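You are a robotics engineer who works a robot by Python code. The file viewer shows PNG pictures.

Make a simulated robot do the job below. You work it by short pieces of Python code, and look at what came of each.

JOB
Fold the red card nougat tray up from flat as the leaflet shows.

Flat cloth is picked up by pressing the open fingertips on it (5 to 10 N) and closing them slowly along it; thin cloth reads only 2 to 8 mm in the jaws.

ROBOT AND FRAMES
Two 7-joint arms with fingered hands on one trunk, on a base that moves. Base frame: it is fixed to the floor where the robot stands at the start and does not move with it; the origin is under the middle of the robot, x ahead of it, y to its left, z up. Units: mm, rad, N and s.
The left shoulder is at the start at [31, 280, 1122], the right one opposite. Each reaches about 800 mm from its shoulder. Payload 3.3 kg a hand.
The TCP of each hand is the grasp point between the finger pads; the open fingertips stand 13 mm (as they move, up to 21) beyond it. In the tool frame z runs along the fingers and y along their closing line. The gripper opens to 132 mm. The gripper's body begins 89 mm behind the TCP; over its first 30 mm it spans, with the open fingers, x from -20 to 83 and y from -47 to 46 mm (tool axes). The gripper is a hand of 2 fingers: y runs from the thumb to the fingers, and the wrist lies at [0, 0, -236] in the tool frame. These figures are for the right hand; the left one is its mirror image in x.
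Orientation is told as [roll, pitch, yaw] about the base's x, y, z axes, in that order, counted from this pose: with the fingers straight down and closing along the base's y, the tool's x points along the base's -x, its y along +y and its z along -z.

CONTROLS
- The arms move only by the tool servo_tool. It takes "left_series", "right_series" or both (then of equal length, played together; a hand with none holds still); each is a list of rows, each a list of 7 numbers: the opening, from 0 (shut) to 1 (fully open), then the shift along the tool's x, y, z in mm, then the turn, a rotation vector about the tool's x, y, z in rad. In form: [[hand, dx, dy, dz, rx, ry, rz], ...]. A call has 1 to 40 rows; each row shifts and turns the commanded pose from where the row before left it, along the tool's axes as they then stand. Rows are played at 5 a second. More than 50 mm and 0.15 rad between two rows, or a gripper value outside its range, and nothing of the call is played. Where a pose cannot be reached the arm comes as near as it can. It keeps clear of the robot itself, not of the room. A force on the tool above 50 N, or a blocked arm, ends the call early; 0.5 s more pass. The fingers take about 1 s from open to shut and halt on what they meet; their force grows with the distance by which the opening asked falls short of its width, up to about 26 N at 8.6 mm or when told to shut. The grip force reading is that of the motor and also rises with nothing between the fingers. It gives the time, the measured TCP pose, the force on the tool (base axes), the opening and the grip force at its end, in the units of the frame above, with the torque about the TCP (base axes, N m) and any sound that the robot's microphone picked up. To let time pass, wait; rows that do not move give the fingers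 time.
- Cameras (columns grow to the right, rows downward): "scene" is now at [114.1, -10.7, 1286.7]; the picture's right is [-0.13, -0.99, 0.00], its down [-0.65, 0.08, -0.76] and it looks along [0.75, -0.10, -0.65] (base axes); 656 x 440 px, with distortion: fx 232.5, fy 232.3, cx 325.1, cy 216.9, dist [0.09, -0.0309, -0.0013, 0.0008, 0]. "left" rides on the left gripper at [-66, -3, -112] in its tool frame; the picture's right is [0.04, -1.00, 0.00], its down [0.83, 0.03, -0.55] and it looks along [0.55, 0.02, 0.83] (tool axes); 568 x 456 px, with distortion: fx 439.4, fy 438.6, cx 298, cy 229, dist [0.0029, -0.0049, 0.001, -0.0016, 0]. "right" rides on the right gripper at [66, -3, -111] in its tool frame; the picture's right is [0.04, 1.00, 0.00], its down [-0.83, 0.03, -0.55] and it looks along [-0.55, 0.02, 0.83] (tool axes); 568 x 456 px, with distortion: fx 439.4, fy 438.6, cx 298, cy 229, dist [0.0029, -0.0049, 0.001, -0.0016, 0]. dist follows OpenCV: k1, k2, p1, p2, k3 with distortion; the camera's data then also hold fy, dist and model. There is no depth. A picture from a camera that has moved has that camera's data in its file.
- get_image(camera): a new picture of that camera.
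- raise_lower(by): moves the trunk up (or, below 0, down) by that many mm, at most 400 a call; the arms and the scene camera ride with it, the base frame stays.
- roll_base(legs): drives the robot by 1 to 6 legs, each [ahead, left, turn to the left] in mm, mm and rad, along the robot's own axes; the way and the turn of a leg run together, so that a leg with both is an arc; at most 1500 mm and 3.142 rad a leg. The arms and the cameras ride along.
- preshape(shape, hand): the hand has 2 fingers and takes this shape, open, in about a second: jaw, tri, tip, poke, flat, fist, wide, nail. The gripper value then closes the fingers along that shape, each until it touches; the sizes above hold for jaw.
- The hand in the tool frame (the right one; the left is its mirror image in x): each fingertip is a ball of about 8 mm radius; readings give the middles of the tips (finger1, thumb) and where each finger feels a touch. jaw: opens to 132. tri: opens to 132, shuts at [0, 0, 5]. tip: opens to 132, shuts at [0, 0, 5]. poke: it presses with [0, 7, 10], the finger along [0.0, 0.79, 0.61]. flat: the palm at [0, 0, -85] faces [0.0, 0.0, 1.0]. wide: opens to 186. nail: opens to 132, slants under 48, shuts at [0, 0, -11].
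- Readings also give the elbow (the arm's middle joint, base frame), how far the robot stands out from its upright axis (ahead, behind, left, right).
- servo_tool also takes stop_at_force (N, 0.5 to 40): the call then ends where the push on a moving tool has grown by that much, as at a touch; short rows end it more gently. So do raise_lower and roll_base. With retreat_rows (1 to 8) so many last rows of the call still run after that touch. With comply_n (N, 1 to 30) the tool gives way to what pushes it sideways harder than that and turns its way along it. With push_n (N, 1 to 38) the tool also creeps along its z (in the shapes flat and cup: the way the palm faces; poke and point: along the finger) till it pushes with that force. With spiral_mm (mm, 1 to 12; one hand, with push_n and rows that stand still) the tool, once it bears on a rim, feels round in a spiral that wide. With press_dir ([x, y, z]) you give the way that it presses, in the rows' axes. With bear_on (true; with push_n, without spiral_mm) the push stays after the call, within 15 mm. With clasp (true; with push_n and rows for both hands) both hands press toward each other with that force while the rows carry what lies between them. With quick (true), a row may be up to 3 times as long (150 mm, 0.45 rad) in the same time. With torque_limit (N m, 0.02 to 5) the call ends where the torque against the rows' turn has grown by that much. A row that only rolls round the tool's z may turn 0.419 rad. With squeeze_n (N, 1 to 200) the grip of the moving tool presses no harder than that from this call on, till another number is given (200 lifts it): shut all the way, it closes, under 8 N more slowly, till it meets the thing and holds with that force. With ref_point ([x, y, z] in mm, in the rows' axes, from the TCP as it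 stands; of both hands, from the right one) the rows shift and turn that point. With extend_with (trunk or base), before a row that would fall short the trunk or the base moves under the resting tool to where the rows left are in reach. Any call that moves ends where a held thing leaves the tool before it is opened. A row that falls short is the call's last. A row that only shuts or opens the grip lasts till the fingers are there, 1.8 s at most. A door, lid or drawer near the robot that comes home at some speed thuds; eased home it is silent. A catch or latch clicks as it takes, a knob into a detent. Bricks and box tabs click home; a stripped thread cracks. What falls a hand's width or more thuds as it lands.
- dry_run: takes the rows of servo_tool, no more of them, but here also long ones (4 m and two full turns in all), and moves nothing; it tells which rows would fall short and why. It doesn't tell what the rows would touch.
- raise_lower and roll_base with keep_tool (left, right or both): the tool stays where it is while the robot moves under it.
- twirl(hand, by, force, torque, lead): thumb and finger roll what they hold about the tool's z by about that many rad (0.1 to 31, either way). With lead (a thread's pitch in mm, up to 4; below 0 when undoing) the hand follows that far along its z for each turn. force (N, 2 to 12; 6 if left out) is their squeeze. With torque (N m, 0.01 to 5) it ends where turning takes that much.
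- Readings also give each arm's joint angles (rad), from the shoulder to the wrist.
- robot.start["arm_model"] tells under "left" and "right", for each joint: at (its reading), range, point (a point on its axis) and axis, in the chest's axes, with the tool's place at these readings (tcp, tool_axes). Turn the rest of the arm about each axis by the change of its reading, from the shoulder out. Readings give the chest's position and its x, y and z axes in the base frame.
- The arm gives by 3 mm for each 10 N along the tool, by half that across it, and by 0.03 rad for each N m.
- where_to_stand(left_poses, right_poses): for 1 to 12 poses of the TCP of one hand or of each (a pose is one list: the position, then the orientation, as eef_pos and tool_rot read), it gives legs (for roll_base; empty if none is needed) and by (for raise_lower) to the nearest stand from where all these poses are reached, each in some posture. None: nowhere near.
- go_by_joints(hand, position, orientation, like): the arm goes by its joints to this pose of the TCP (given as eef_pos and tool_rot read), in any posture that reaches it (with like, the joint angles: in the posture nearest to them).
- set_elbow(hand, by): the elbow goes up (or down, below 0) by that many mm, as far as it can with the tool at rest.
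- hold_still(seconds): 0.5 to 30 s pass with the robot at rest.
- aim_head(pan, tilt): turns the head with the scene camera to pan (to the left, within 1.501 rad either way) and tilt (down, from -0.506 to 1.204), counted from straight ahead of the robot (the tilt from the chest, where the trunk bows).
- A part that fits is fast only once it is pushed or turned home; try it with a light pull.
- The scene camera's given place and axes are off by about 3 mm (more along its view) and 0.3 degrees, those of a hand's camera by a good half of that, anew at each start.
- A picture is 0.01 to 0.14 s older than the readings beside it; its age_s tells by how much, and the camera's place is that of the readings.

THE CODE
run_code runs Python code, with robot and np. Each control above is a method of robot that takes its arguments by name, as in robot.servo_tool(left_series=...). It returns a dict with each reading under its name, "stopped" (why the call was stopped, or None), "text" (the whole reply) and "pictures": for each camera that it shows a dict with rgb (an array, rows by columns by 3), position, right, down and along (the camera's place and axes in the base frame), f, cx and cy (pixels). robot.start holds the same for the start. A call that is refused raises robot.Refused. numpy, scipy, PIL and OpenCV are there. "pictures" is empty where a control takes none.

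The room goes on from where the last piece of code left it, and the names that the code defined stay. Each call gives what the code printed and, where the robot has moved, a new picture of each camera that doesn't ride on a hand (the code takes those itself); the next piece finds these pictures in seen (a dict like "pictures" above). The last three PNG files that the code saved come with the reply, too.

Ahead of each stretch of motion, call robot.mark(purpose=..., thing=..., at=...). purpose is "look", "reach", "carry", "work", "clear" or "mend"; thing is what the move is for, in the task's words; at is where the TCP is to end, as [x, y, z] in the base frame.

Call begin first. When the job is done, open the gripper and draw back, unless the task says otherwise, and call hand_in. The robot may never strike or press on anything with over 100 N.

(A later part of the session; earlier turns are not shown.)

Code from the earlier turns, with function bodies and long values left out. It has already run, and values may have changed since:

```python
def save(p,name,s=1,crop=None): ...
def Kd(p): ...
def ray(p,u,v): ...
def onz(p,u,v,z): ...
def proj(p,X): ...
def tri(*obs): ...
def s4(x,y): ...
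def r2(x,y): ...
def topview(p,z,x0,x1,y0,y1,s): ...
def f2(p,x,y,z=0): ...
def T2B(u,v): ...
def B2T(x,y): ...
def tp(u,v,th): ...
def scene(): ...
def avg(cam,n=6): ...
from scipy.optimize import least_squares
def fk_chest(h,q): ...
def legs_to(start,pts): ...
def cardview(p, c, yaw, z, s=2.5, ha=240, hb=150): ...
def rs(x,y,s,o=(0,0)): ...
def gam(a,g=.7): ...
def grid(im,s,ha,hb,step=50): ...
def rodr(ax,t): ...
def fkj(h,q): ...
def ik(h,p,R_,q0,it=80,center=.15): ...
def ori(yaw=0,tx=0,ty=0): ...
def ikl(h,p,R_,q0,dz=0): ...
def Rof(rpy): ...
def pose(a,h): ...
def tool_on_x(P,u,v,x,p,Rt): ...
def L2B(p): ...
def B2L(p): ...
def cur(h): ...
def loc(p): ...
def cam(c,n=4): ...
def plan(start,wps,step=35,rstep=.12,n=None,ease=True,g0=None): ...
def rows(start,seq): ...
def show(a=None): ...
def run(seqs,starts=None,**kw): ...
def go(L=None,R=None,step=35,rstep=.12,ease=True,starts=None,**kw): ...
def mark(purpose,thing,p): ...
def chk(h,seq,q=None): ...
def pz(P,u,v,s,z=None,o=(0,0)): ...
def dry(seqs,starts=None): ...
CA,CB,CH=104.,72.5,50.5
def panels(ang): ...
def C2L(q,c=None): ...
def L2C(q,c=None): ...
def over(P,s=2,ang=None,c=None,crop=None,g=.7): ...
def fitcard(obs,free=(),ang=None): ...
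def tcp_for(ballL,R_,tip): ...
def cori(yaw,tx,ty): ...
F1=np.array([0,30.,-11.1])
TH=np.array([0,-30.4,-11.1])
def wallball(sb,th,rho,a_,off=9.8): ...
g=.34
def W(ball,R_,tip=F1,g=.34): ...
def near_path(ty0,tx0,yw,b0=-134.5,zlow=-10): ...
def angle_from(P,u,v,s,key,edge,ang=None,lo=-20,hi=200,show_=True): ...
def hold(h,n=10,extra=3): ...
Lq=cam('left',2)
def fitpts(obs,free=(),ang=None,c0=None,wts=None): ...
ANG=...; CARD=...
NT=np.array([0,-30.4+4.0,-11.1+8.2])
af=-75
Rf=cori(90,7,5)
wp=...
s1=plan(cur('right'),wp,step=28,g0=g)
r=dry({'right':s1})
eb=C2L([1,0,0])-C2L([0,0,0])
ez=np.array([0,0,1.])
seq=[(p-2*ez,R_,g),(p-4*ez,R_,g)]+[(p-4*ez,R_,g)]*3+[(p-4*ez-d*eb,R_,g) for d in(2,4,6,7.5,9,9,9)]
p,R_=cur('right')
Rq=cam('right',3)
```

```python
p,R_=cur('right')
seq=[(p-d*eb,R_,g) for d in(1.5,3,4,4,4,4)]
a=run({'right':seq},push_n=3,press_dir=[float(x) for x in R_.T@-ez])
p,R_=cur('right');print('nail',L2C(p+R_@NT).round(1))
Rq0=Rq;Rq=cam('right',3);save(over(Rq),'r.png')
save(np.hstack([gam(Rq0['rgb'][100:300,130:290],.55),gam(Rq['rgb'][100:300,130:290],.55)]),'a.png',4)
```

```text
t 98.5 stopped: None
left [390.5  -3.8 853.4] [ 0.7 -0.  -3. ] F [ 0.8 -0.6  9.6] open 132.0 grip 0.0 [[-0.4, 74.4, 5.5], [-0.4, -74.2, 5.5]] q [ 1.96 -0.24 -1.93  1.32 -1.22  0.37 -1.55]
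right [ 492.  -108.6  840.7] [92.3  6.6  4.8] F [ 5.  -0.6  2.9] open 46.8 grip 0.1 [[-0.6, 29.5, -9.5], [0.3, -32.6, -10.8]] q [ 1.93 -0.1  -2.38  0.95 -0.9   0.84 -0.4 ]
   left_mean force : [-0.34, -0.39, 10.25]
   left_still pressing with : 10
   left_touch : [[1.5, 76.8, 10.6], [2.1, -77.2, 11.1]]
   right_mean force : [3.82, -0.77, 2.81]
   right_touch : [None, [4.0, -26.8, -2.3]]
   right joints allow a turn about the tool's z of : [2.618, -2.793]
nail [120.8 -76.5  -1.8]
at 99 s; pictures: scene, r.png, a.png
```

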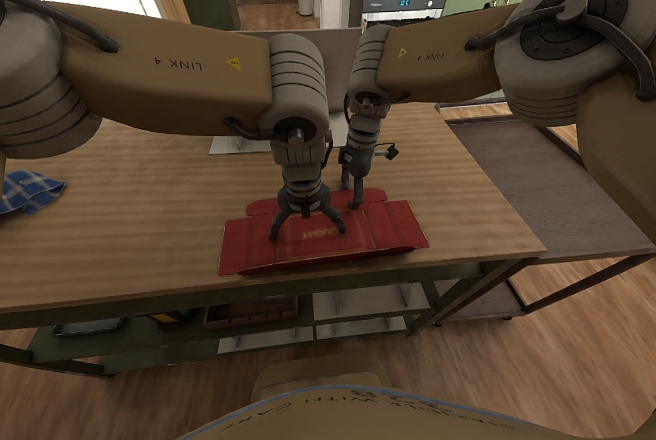

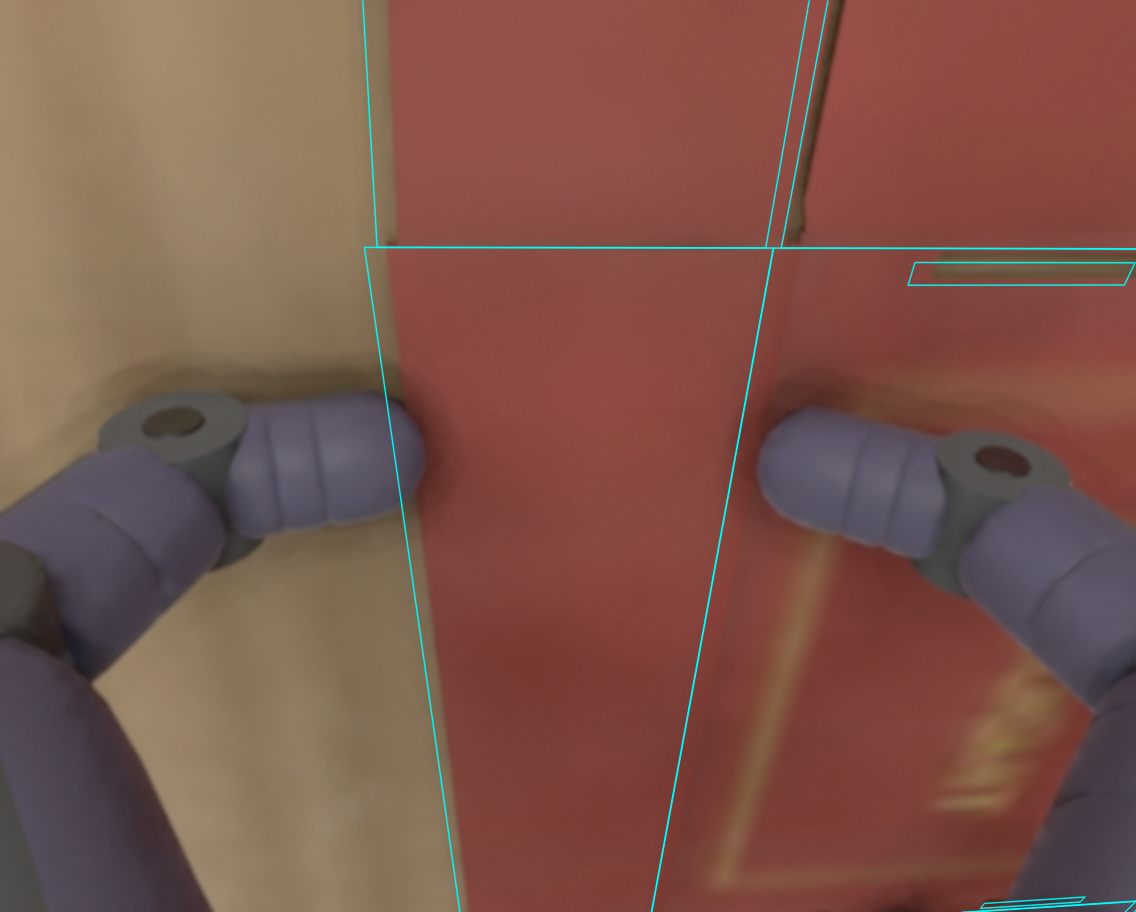

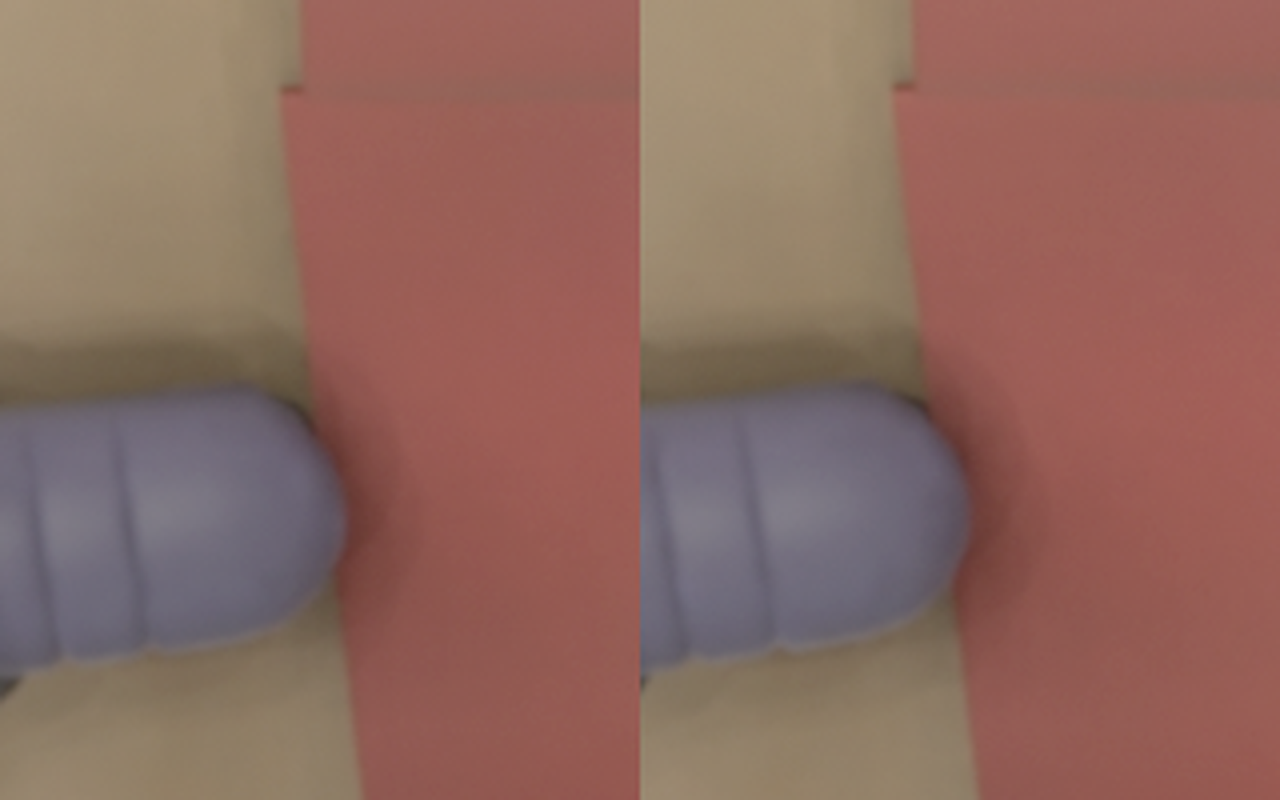

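```python
ZC=841.8
p0,R0_=cur('right');n0=p0+R0_@NT
hinge=n0-47.9*eb+2.5*ez
def arcF(th,rad,ty,tx=7):
    t=np.radians(th);Rr=cori(90,tx,ty)@cori(90,7,5).T@R0_
    return (tcp_for(hinge+rad*(np.cos(t)*eb+np.sin(t)*ez),Rr,NT),Rr,g)
seqA=[arcF(th,48,5+th*.1) for th in(-1,1,3,6,10,15,20,25,30,35)]
seqB=[arcF(th,r_,5+min(th,100)*.12) for th,r_ in[(41,47.8),(48,47.6),(55,47.4),(62,47.2),(70,47),(78,47),(86,47),(94,47),(102,47),(110,46.5),(118,45),(126,43),(133,41)]]
r=dry({'right':seqA+seqB})
mark("work","fold the far long wall up",seqB[-1][0])
a=run({'right':seqA+[seqA[-1]]*2})
Rq=cam('right',3);save(over(Rq,ang=dict(ANG,F=35)),'r.png')
```

```text
DRY every row is in reach
right fingertips at the last pose, as now bent (base frame): [[581.0, 29.0, 896.0], [637.0, 9.0, 879.0]]
t 101.4 stopped: None
left [391.1  -4.2 853.7] [ 0.9  0.  -2.9] F [-1.6  0.   8.6] open 132.0 grip 0.0 [[-0.4, 74.4, 5.5], [-0.4, -74.2, 5.5]] q [ 1.95 -0.24 -1.93  1.31 -1.22  0.37 -1.55]
right [ 481.3 -108.5  870.3] [92.2  6.6  8.7] F [0.3 1.7 0.1] open 42.4 grip 0.1 [[-0.6, 29.5, -9.5], [-0.3, -30.3, -11.0]] q [ 1.95 -0.15 -2.41  0.84 -1.01  1.   -0.5 ]
   left_mean force : [-0.79, 0.08, 9.9]
   left_still pressing with : 10
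   left_touch : [[1.7, 75.6, 10.1], [1.1, -75.9, 10.6]]
   right_mean force : [-0.08, 0.03, -0.13]
   right joints allow a turn about the tool's z of : [1.396, -2.793]
at 101 s; pictures: scene, r.png
```

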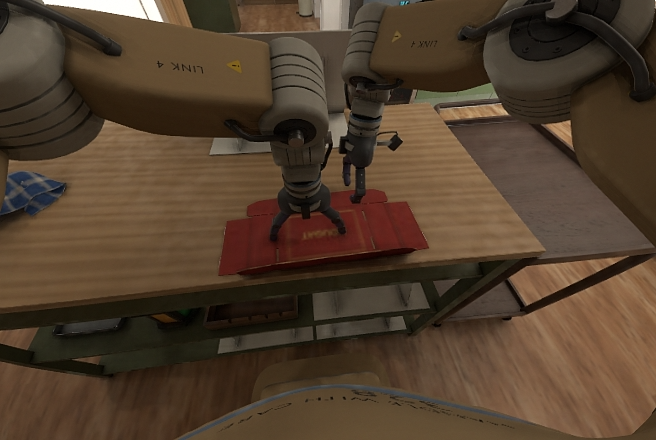

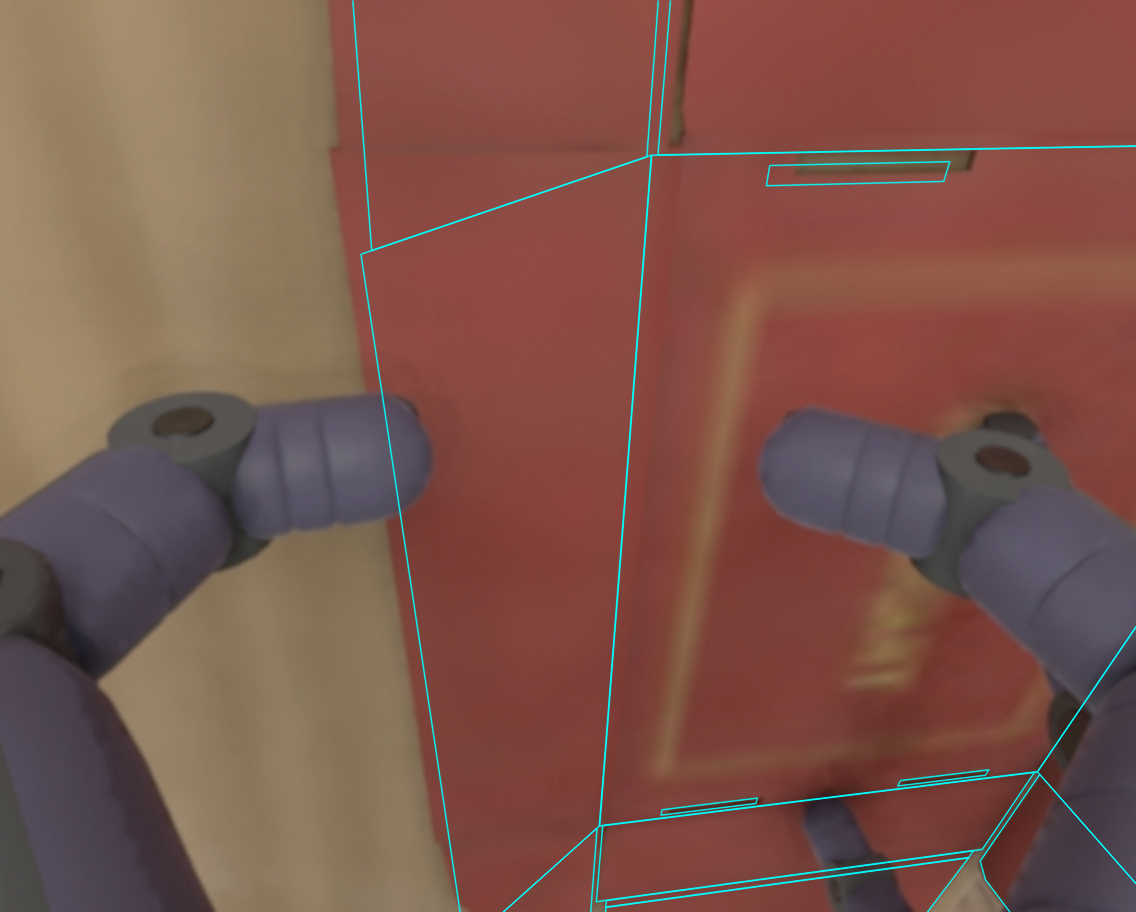

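```python
Lq=cam('left',2)
CA=103.
CARD,ANG=fitpts([(Rq,795,163,2,(53.5,-100.6,0)),(Rq,974,160,2,(23.4,-100.6,0)),(Rq,681,146,2,(72,-104.5,0)),(Rq,329,149,2,('F',3)),(Rq,436,843,2,('F',2)),(Rq,758,802,2,(23.4,100.6,0))],['F'])
save(over(Rq),'r.png');save(over(Lq),'l.png')
```

```text
fit [392.1 -37.4   1.7   0.7] res mm [-0.3  0.2 -0.5  0.6  0.1 -1.   0.7  0.6 -0.8 -0.2  0.7 -1.1]
at 101 s; pictures: r.png, l.png
```

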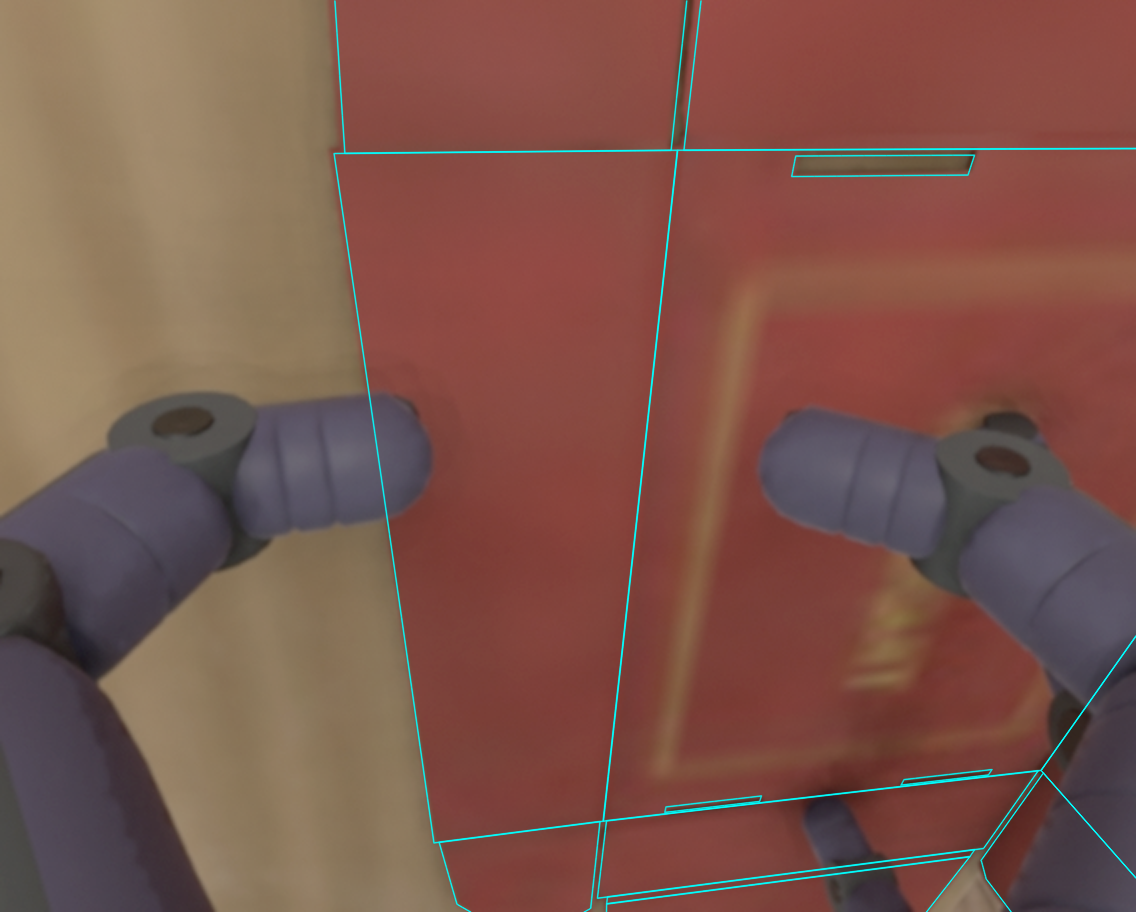

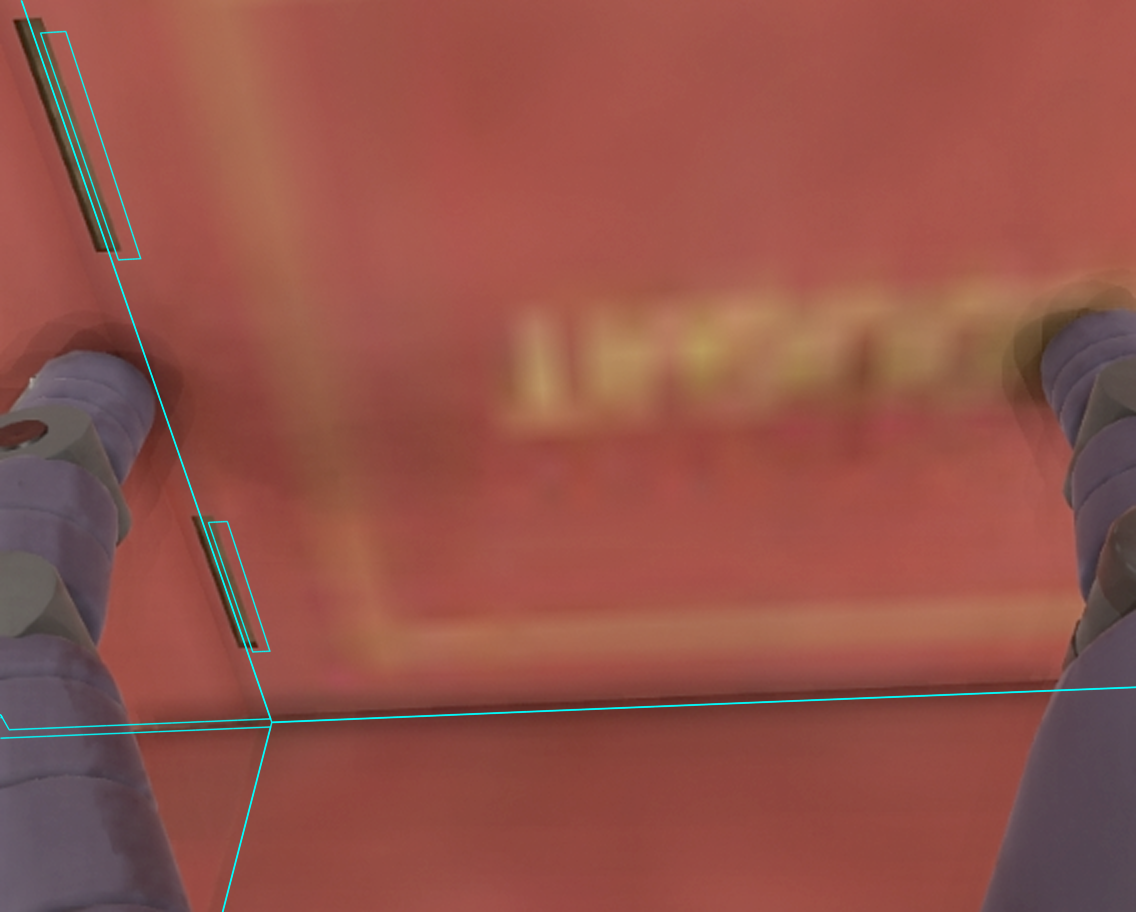

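```python
CARD=dict(x=393.2,y=-37.,yaw=1.9);ANG={'N':75}
HB=np.array([0,-74.6,5.2])   # left thumb ball
Rh=cori(0,0,-3)
def Hthumb(b,z,a_=-42): return (tcp_for(C2L([b,a_,z]),Rh,HB),Rh,1.)
def edgeN(th): t=np.radians(th);return -(CB+CH*np.cos(t)),CH*np.sin(t)
p,R_=cur('left');print('thumb now',L2C(p+R_@HB))
Rk=cori(47,38,2)
b0,z0=edgeN(75)
wl=[Hthumb(-12,40),Hthumb(-55,68),Hthumb(b0,z0+15)]
wr=[(tcp_for(C2L([132,-78,38]),cori(75,18,5),TH),cori(75,18,5),g),(tcp_for(C2L([141,-80,22]),Rk,TH),Rk,g),(tcp_for(C2L([140,-80,10]),Rk,TH),Rk,g)]
p,R_=wr[-1][:2];print('inner',L2C(p+R_@F1).round(1),'dip',L2C(p+R_@[0,-51,-22]).round(1),'pip',L2C(p+R_@[0,-59,-52]).round(1),'cam',[L2C(p+R_@[83,y,-89]).round(0) for y in(-25,25)])
sl=plan(cur('left'),wl+[Hthumb(edgeN(t)[0]+1.5,edgeN(t)[1]+8) for t in(75,60,45,30)],g0=1.);sr=plan(cur('right'),wr+[(tcp_for(C2L([112,-76,9]),Rk,TH),Rk,g)],g0=g)
dry({'left':sl});dry({'right':sr});chk('left',sl[-4:]);chk('right',wr)
```

```text
thumb now [ -2.05456994 -41.75701607   6.70676113]
inner [ 96.7 -47.5  36.9] dip [155.1 -97.8   9.4] pip [ 161.6 -120.6   29.5] cam [array([  80., -173.,   38.]), array([  45., -146.,   61.])]
DRY every row is in reach
left fingertips at the last pose, as now bent (base frame): [[540.0, 238.0, 871.0], [491.0, 99.0, 870.0]]
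DRY every row is in reach
right fingertips at the last pose, as now bent (base frame): [[663.0, 35.0, 877.0], [693.0, -11.0, 851.0]]
   left [325.  -7. 915.] err 0 marg 0.20 [ 2.21 -0.2  -1.87  1.65 -1.12  0.49 -1.22] elbow [ 267.  193. 1275.] wrist [ 313.   -7. 1151.]
   left [308.  -7. 903.] err 0 marg 0.19 [ 2.19 -0.21 -1.85  1.72 -1.1   0.44 -1.14] elbow [ 269.  191. 1271.] wrist [ 295.   -8. 1139.]
   left [283.  -8. 889.] err 0 marg 0.18 [ 2.17 -0.22 -1.83  1.81 -1.09  0.38 -1.04] elbow [ 271.  187. 1265.] wrist [ 271.   -8. 1125.]
   left [277.  -8. 880.] err 0 marg 0.17 [ 2.14 -0.23 -1.83  1.83 -1.1   0.35 -1.02] elbow [ 273.  185. 1259.] wrist [ 265.   -9. 1116.]
   right [ 497. -101.  874.] err 0 marg 0.36 [ 1.86  0.02 -2.11  0.83 -1.11  0.81 -0.38] elbow [ 315. -265. 1183.] wrist [ 519. -173. 1098.]
   right [514. -90. 869.] err 0 marg 0.43 [ 1.67  0.26 -1.77  0.87 -1.04  0.7  -0.04] elbow [ 317. -331. 1136.] wrist [ 525. -235. 1055.]
   right [513. -90. 857.] err 0 marg 0.46 [ 1.65  0.27 -1.78  0.88 -1.    0.7  -0.04] elbow [ 316. -332. 1129.] wrist [ 524. -235. 1043.]
at 101 s; pictures: scene
```

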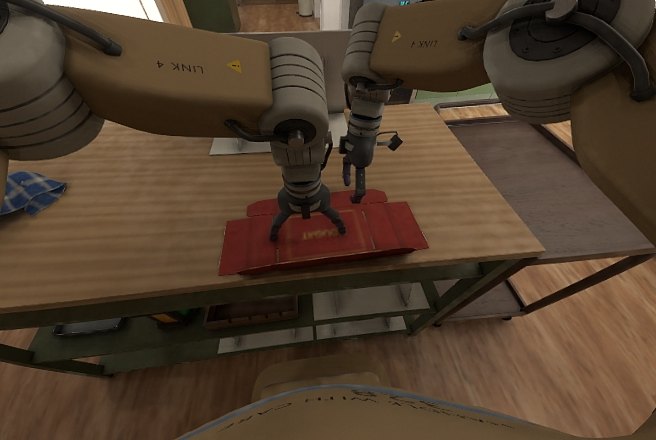

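```python
mark("mend","far long wall: get a finger under it",wr[-1][0])
a=go(L=wl,R=wr,step=25,rstep=.11)
Rq=cam('right',3);Lq=cam('left',2);save(over(Rq),'r.png');save(over(Lq),'l.png')
p,R_=cur('right');print('hook',L2C(p+R_@TH).round(1))
```

```text
t 104.3 stopped: None
left [305.4  -6.9 907.7] [ 1.9  0.2 -2.9] F [ 0.3 -1.1 -1. ] open 132.0 grip 0.1 [[-0.4, 74.4, 5.5], [-0.4, -74.2, 5.5]] q [ 2.15 -0.19 -1.77  1.72 -1.21  0.42 -1.16]
right [512.7 -91.7 858.3] [49.3 38.   3.4] F [ 0.2 -0.1  2.7] open 42.2 grip 0.0 [[-0.6, 29.5, -9.5], [-0.1, -31.0, -12.0]] q [ 1.67  0.29 -1.78  0.94 -0.98  0.68  0.  ]
   right_touch : [None, [4.1, -54.9, -9.5]]
   left joints allow a turn about the tool's z of : [1.222, -4.189]
   right joints allow a turn about the tool's z of : [3.491, -3.665]
hook [139.6 -81.9  11.7]
at 104 s; pictures: scene, r.png, l.png
```

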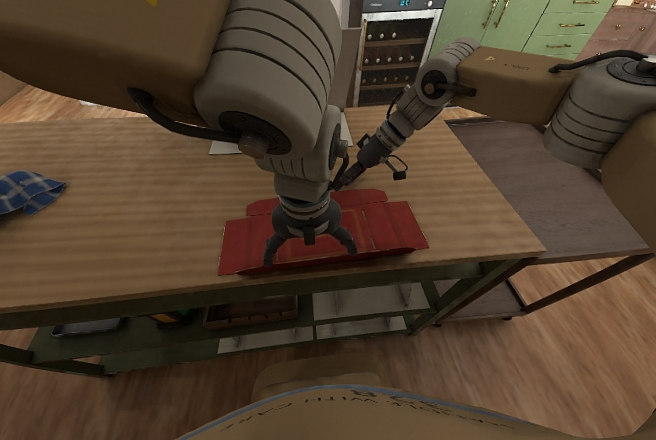

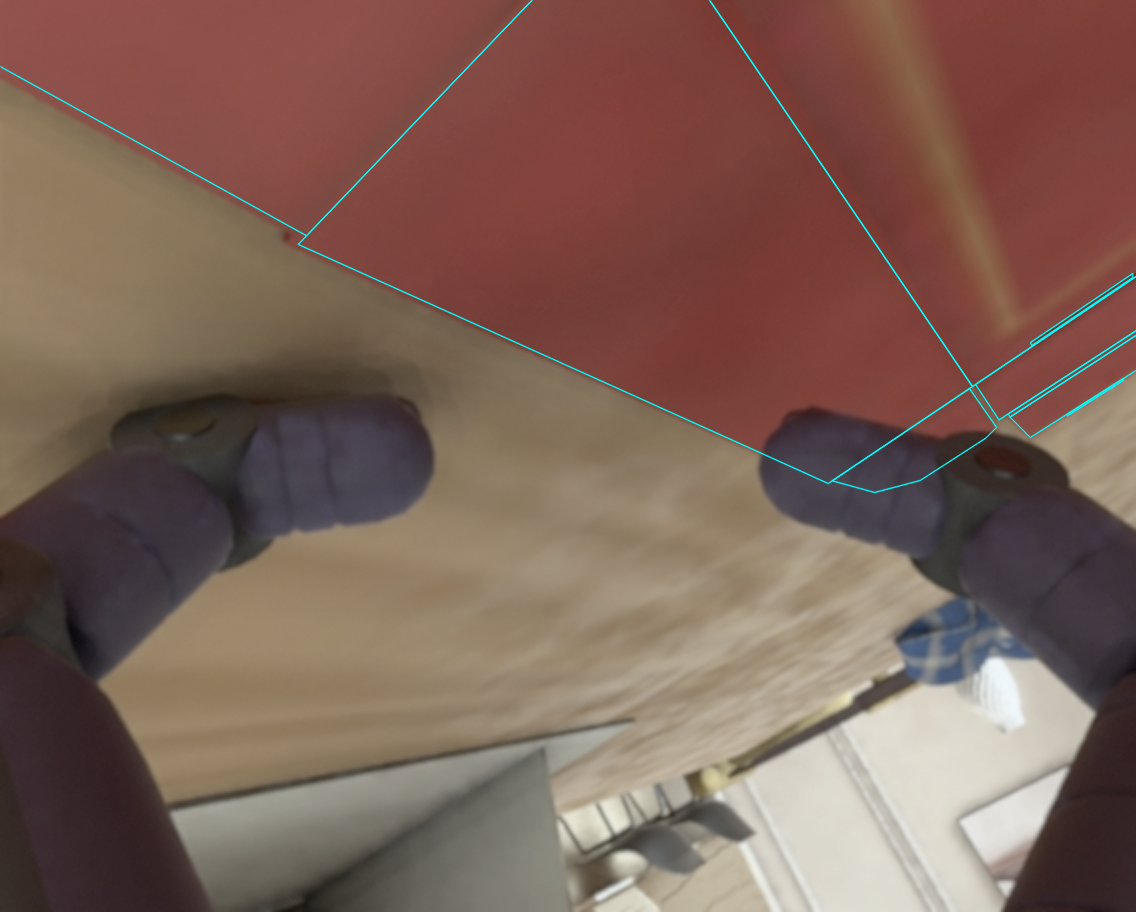

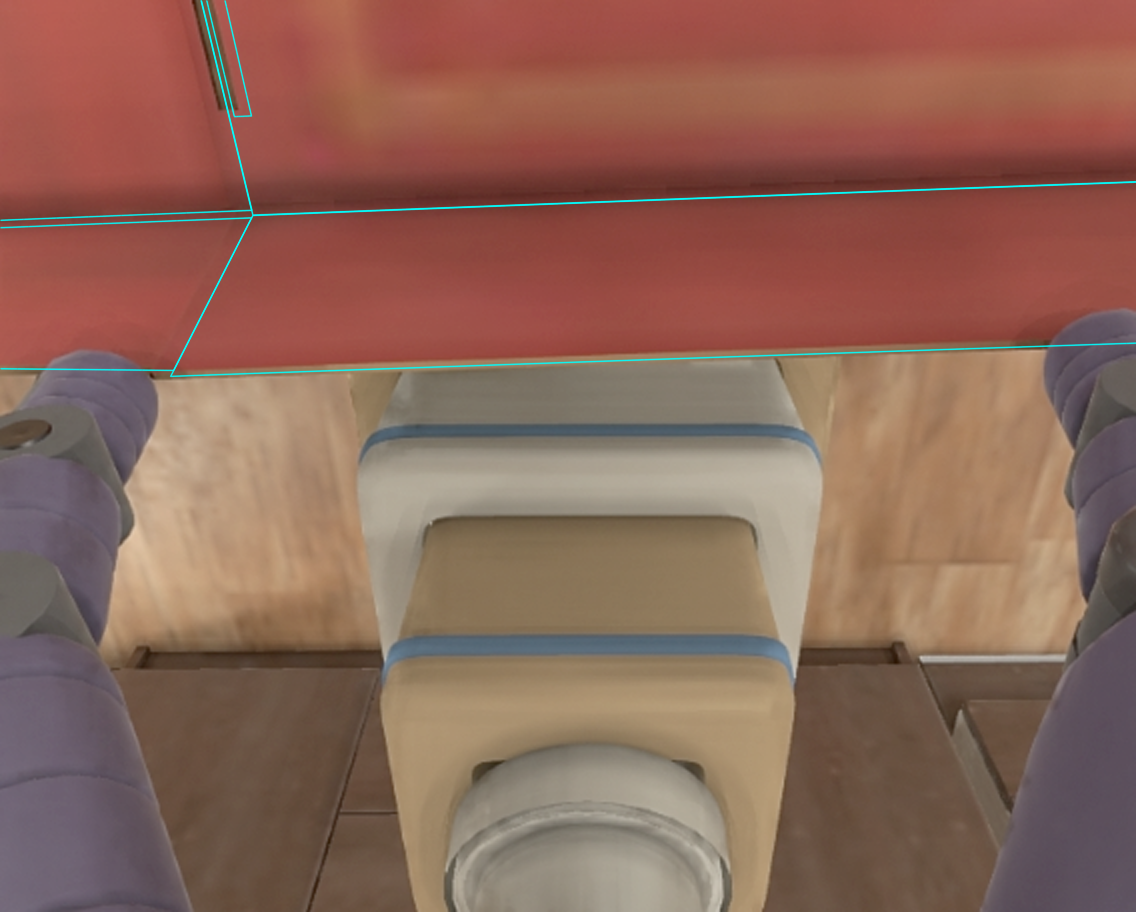

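```python
wl=[Hthumb(edgeN(t)[0]+2,edgeN(t)[1]+7.5) for t in(76,66,56,45)]
mark("work","tip the blank by its near wall",wl[-1][0])
a=go(L=wl,step=6)
Rq=cam('right',3);Lq=cam('left',2);save(over(Rq),'r.png');save(over(Lq,ang={'N':45}),'l.png')
```

```text
t 106.2 stopped: None
left [285.6  -9.4 889.8] [ 1.9  0.  -2.9] F [0.1 0.6 1.4] open 131.1 grip 0.0 [[-0.4, 74.4, 5.5], [-0.4, -74.2, 5.5]] q [ 2.11 -0.21 -1.76  1.79 -1.2   0.36 -1.08]
right [512.4 -91.5 858.5] [49.2 37.9  3.2] F [-1.4  1.3  2.5] open 42.7 grip 0.1 [[-0.6, 29.5, -9.5], [0.6, -31.1, -11.4]] q [ 1.67  0.29 -1.78  0.94 -0.99  0.68  0.  ]
   left_touch : [None, [5.1, -78.9, 10.8]]
   right_touch : [None, [4.2, -55.6, -10.7]]
   left joints allow a turn about the tool's z of : [0.698, -4.014]
at 106 s; pictures: scene, r.png, l.png
```

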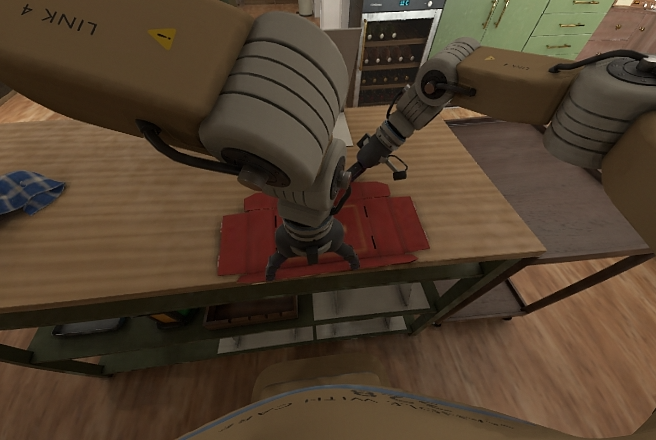

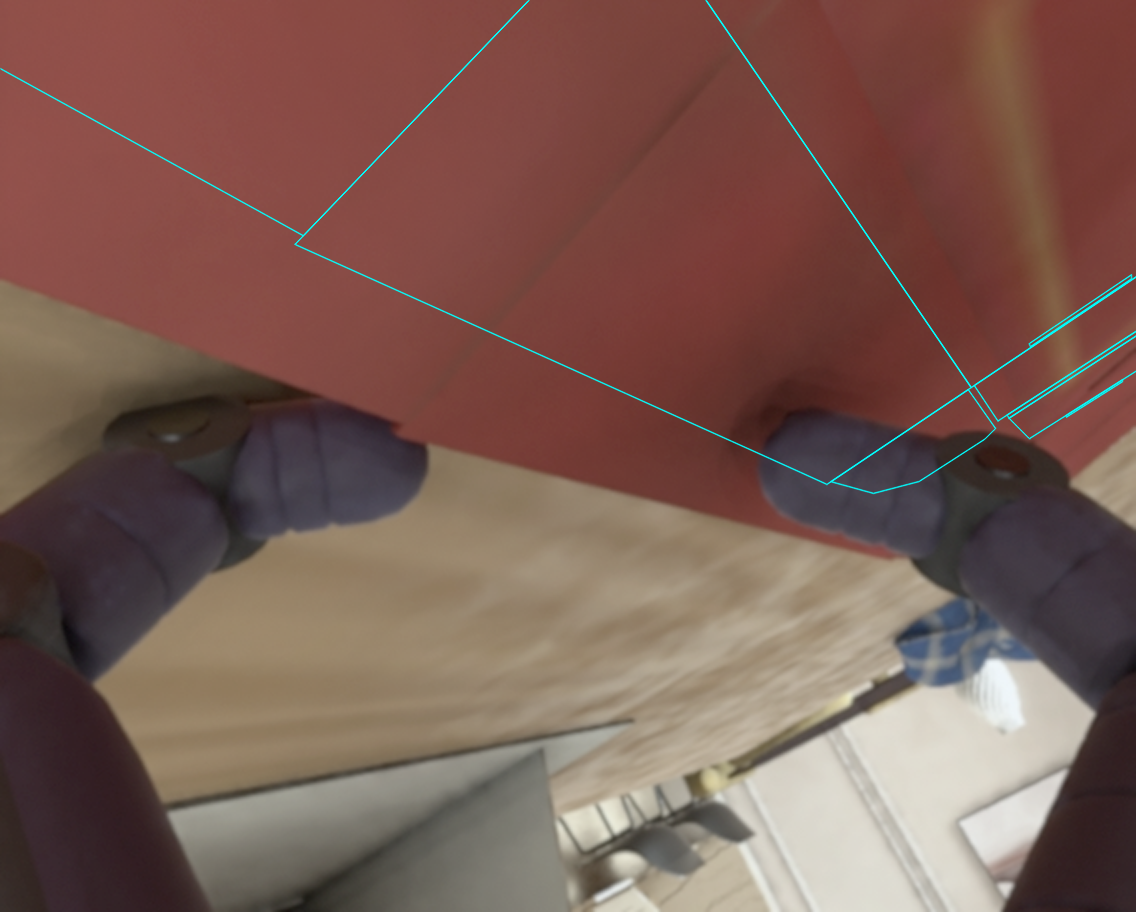

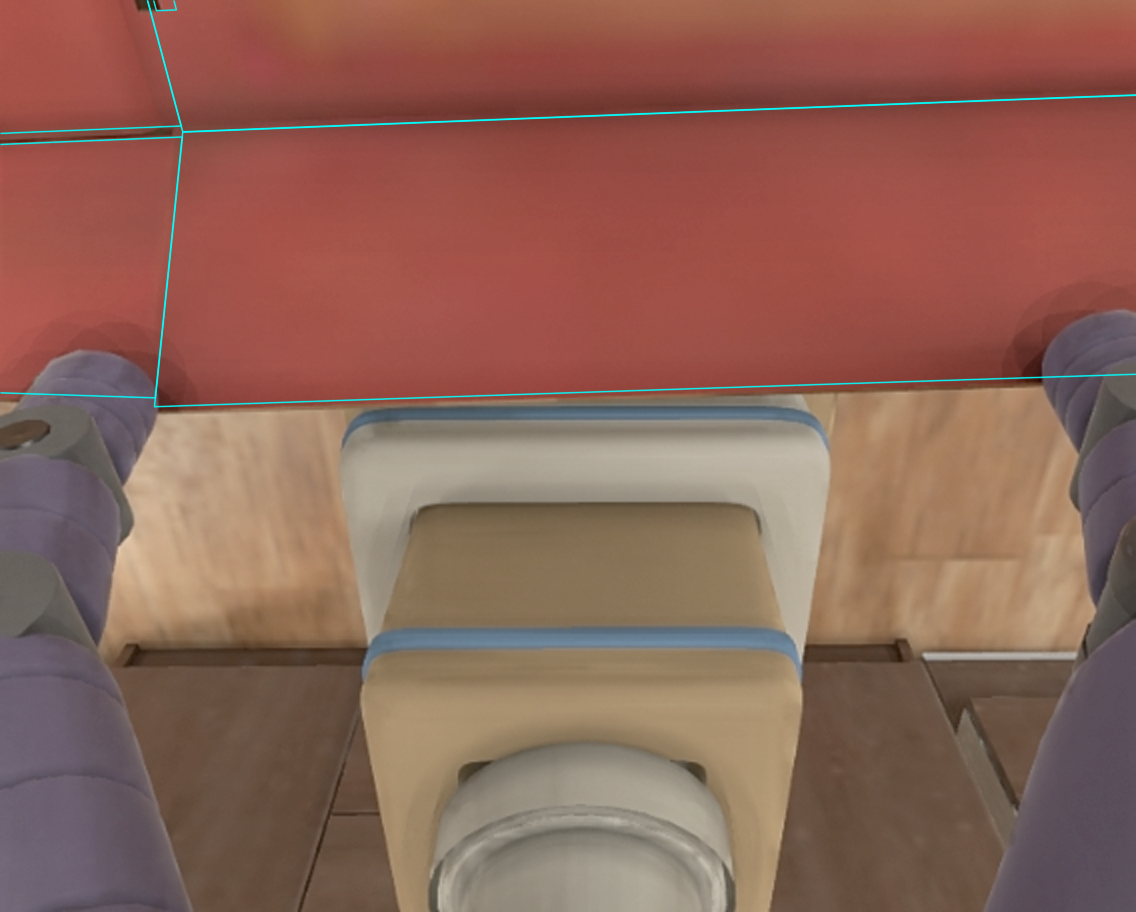

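```python
def on_axis(P,u,v,s,i,val):
    o,r=ray(P,*rs(u,v,s));o2=L2C(o);r2_=L2C(o+r)-o2;return (o2+r2_*(val-o2[i])/r2_[i]).round(1)
e1=on_axis(Rq,397,433,2,0,121.5);print(e1,on_axis(Rq,700,512,2,0,121.5))
if e1[2]>21:
    p,R_=cur('right');eb=C2L([1,0,0])-C2L([0,0,0]);ea=C2L([0,1,0])-C2L([0,0,0])
    mark("reach","under the far long wall",p-27*eb+6*ea)
    a=go(R=[(p-4*eb+1.2*ez,R_,g),(p-27*eb+6*ea+1.2*ez,R_,g)],step=8)
    p,R_=cur('right');print('hook',L2C(p+R_@TH).round(1))
    Rq=cam('right',3);save(gam(Rq['rgb']),'r.png',2)
```

```text
[ 121.5 -101.1   27.7] [121.5 -27.1  28. ]
t 108.0 stopped: None
left [286.   -9.4 890. ] [ 2.1  0.2 -2.9] F [ 0.8 -0.1 -0.1] open 131.8 grip 0.1 [[-0.4, 74.4, 5.5], [0.1, -74.9, 5.0]] q [ 2.11 -0.21 -1.76  1.79 -1.2   0.36 -1.08]
right [484.7 -86.6 857.9] [49.3 38.   3.4] F [-0.6  0.5  0.1] open 42.3 grip 0.1 [[-0.6, 29.5, -9.5], [0.6, -31.1, -11.4]] q [ 1.64  0.4  -1.68  1.19 -1.    0.53  0.09]
   right_touch : [None, [4.0, -54.9, -9.8]]
   right joints allow a turn about the tool's z of : [3.142, -3.665]
hook [111.8 -75.8  11.3]
at 108 s; pictures: scene, r.png
```

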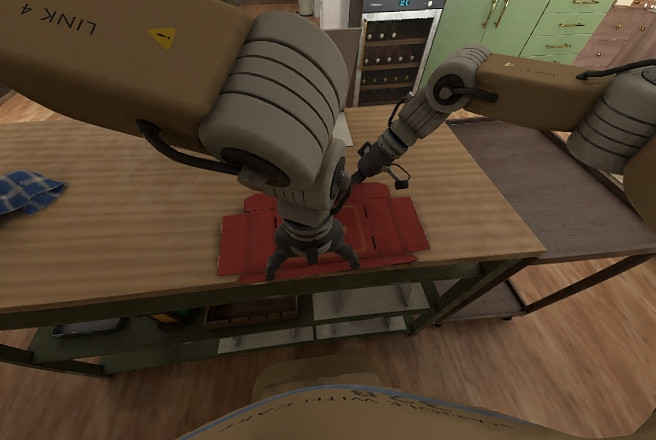

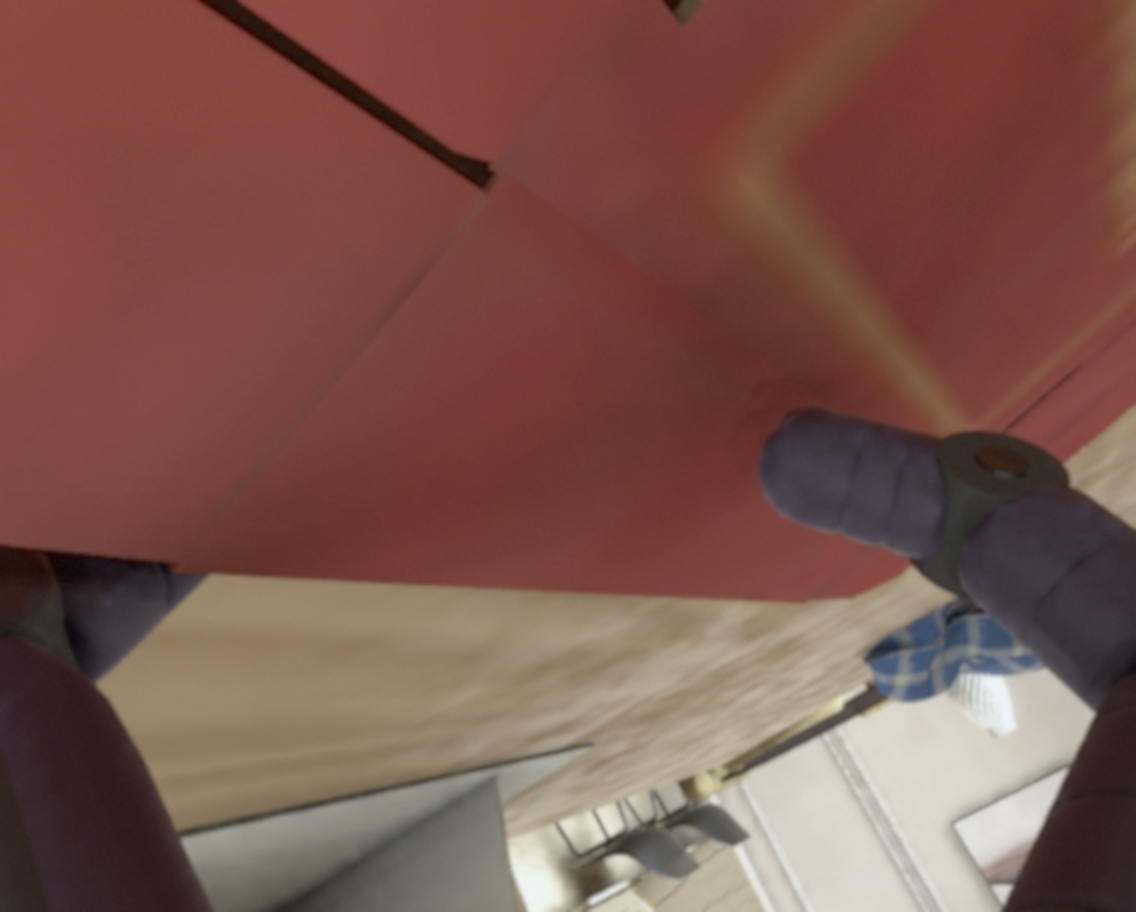

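```python
wl=[Hthumb(edgeN(t)[0]+2,edgeN(t)[1]+8+dz) for t,dz in((60,0),(76,4))]+[Hthumb(-62,70),Hthumb(-18,52),Hthumb(-3,22),Hthumb(-2,10)]
mark("reach","hold the base of the tray",wl[-1][0])
a=go(L=wl,step=14)
a=hold('left',12,5)
Rq=cam('right',3);Lq=cam('left',2);save(over(Rq,ang=dict(ANG,F=30)),'r.png');save(over(Lq),'l.png')
```

```text
t 111.2 stopped: None
left [390.1  -4.7 858.7] [ 1.5  0.1 -3.3] F [-0.6 -0.9  5.4] open 131.2 grip 0.0 [[-0.3, 74.6, 4.9], [-0.3, -74.6, 4.3]] q [ 2.02 -0.25 -2.    1.36 -1.12  0.43 -1.47]
right [484.4 -86.8 858. ] [49.3 38.   3.3] F [ 0.2 -0.6  2.6] open 46.8 grip 0.1 [[-0.6, 29.5, -9.5], [0.6, -31.1, -11.4]] q [ 1.64  0.4  -1.68  1.19 -1.    0.53  0.09]
   left_touch : [[0.0, 74.1, 11.8], [0.6, -75.0, 10.5]]
   right_touch : [None, [4.7, -55.5, -9.8]]
   left joints allow a turn about the tool's z of : [0.175, -4.538]
t 112.5 stopped: None
left [390.   -4.5 854.3] [ 1.6  0.1 -3.3] F [ 0.1  0.5 10. ] open 131.8 grip 0.0 [[-0.3, 74.6, 4.9], [0.3, -75.2, 5.4]] q [ 2.01 -0.26 -2.01  1.36 -1.12  0.42 -1.47]
right [484.5 -86.9 858.1] [49.3 37.9  3.2] F [ 0.3 -1.5  1.9] open 47.1 grip 0.0 [[-0.6, 29.5, -9.5], [-0.1, -32.1, -9.2]] q [ 1.64  0.4  -1.68  1.19 -1.    0.52  0.09]
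   left_mean force : [-0.01, -0.58, 7.98]
   left_still pressing with : 12
   left_touch : [[1.1, 76.1, 11.0], [1.9, -75.9, 11.1]]
   right_mean force : [-0.39, -0.76, 1.89]
   right_touch : [None, [4.4, -56.1, -9.8]]
   left joints allow a turn about the tool's z of : [0.175, -4.538]
at 113 s; pictures: scene, r.png, l.png
```

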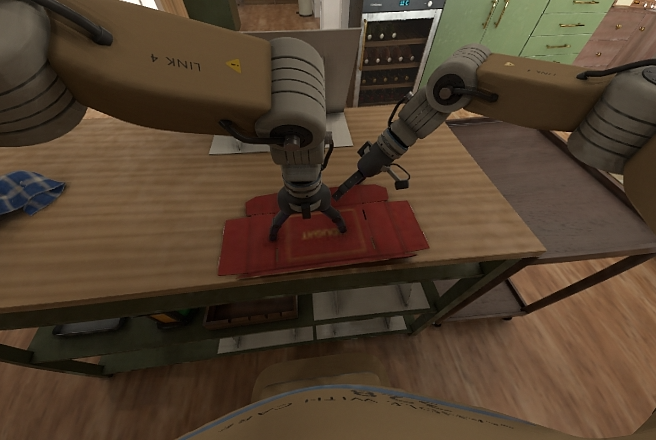

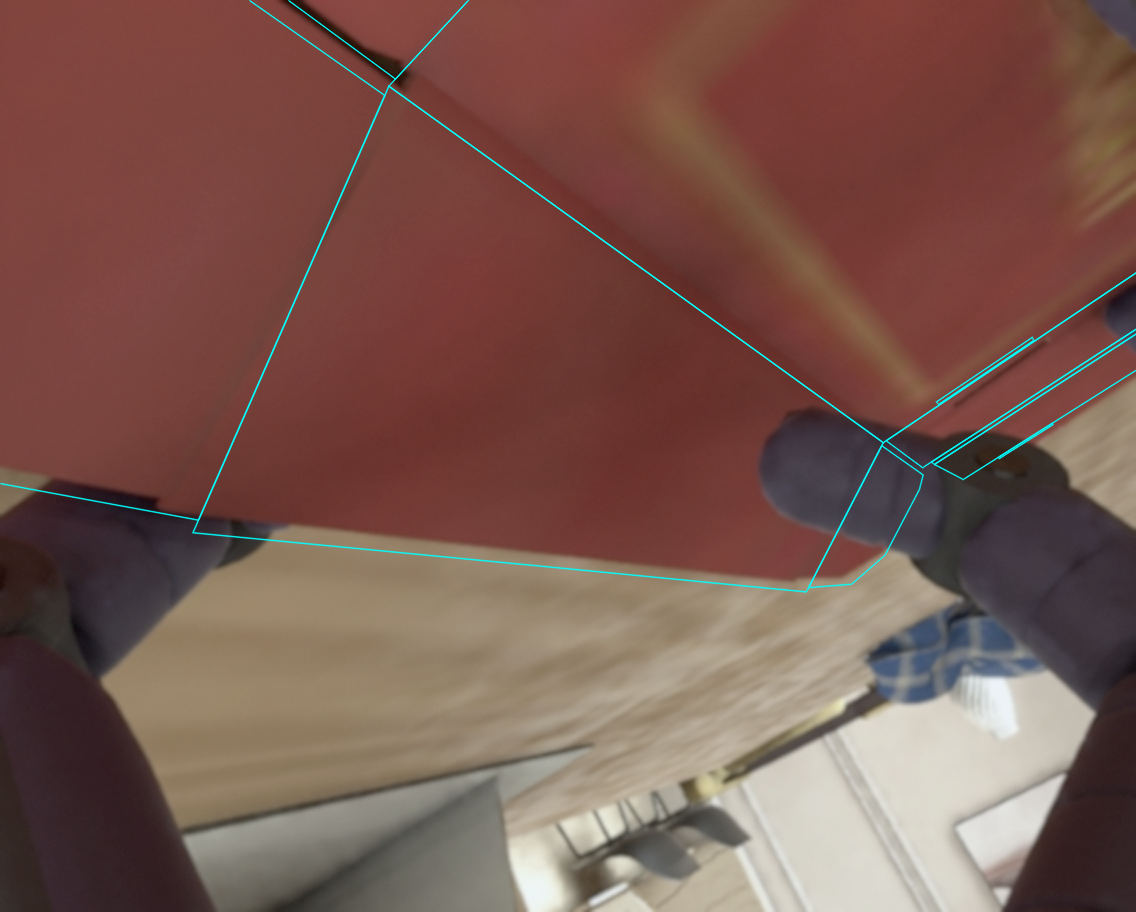

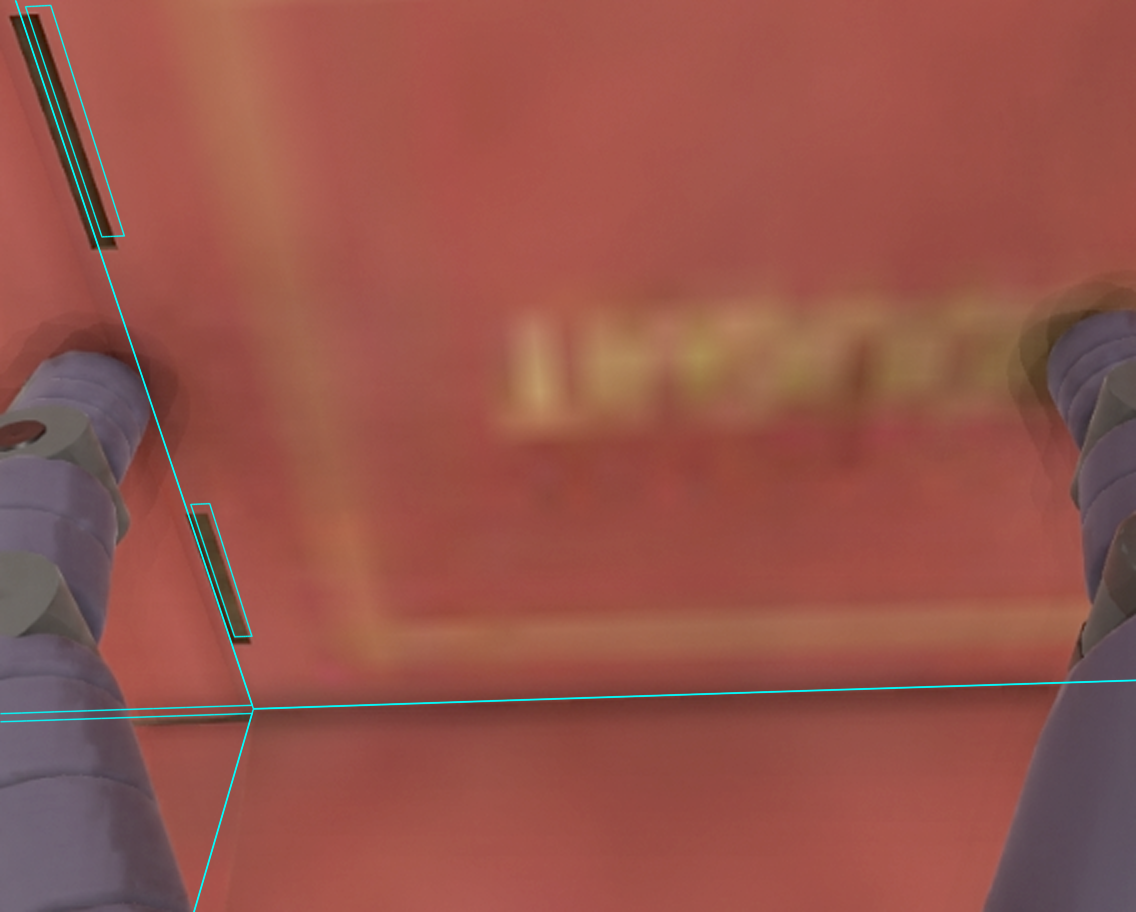

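```python
Sq=cam('scene',4)
save(over(Sq,6,ang={'N':55,'F':27},crop=(210,170,440,290)),'a.png');save(gam(Sq['rgb']),'b.png',6,(210,170,440,290))
save(over(Lq,ang={'N':55}),'l.png')
```

```text
at 113 s; pictures: a.png, b.png, l.png
```

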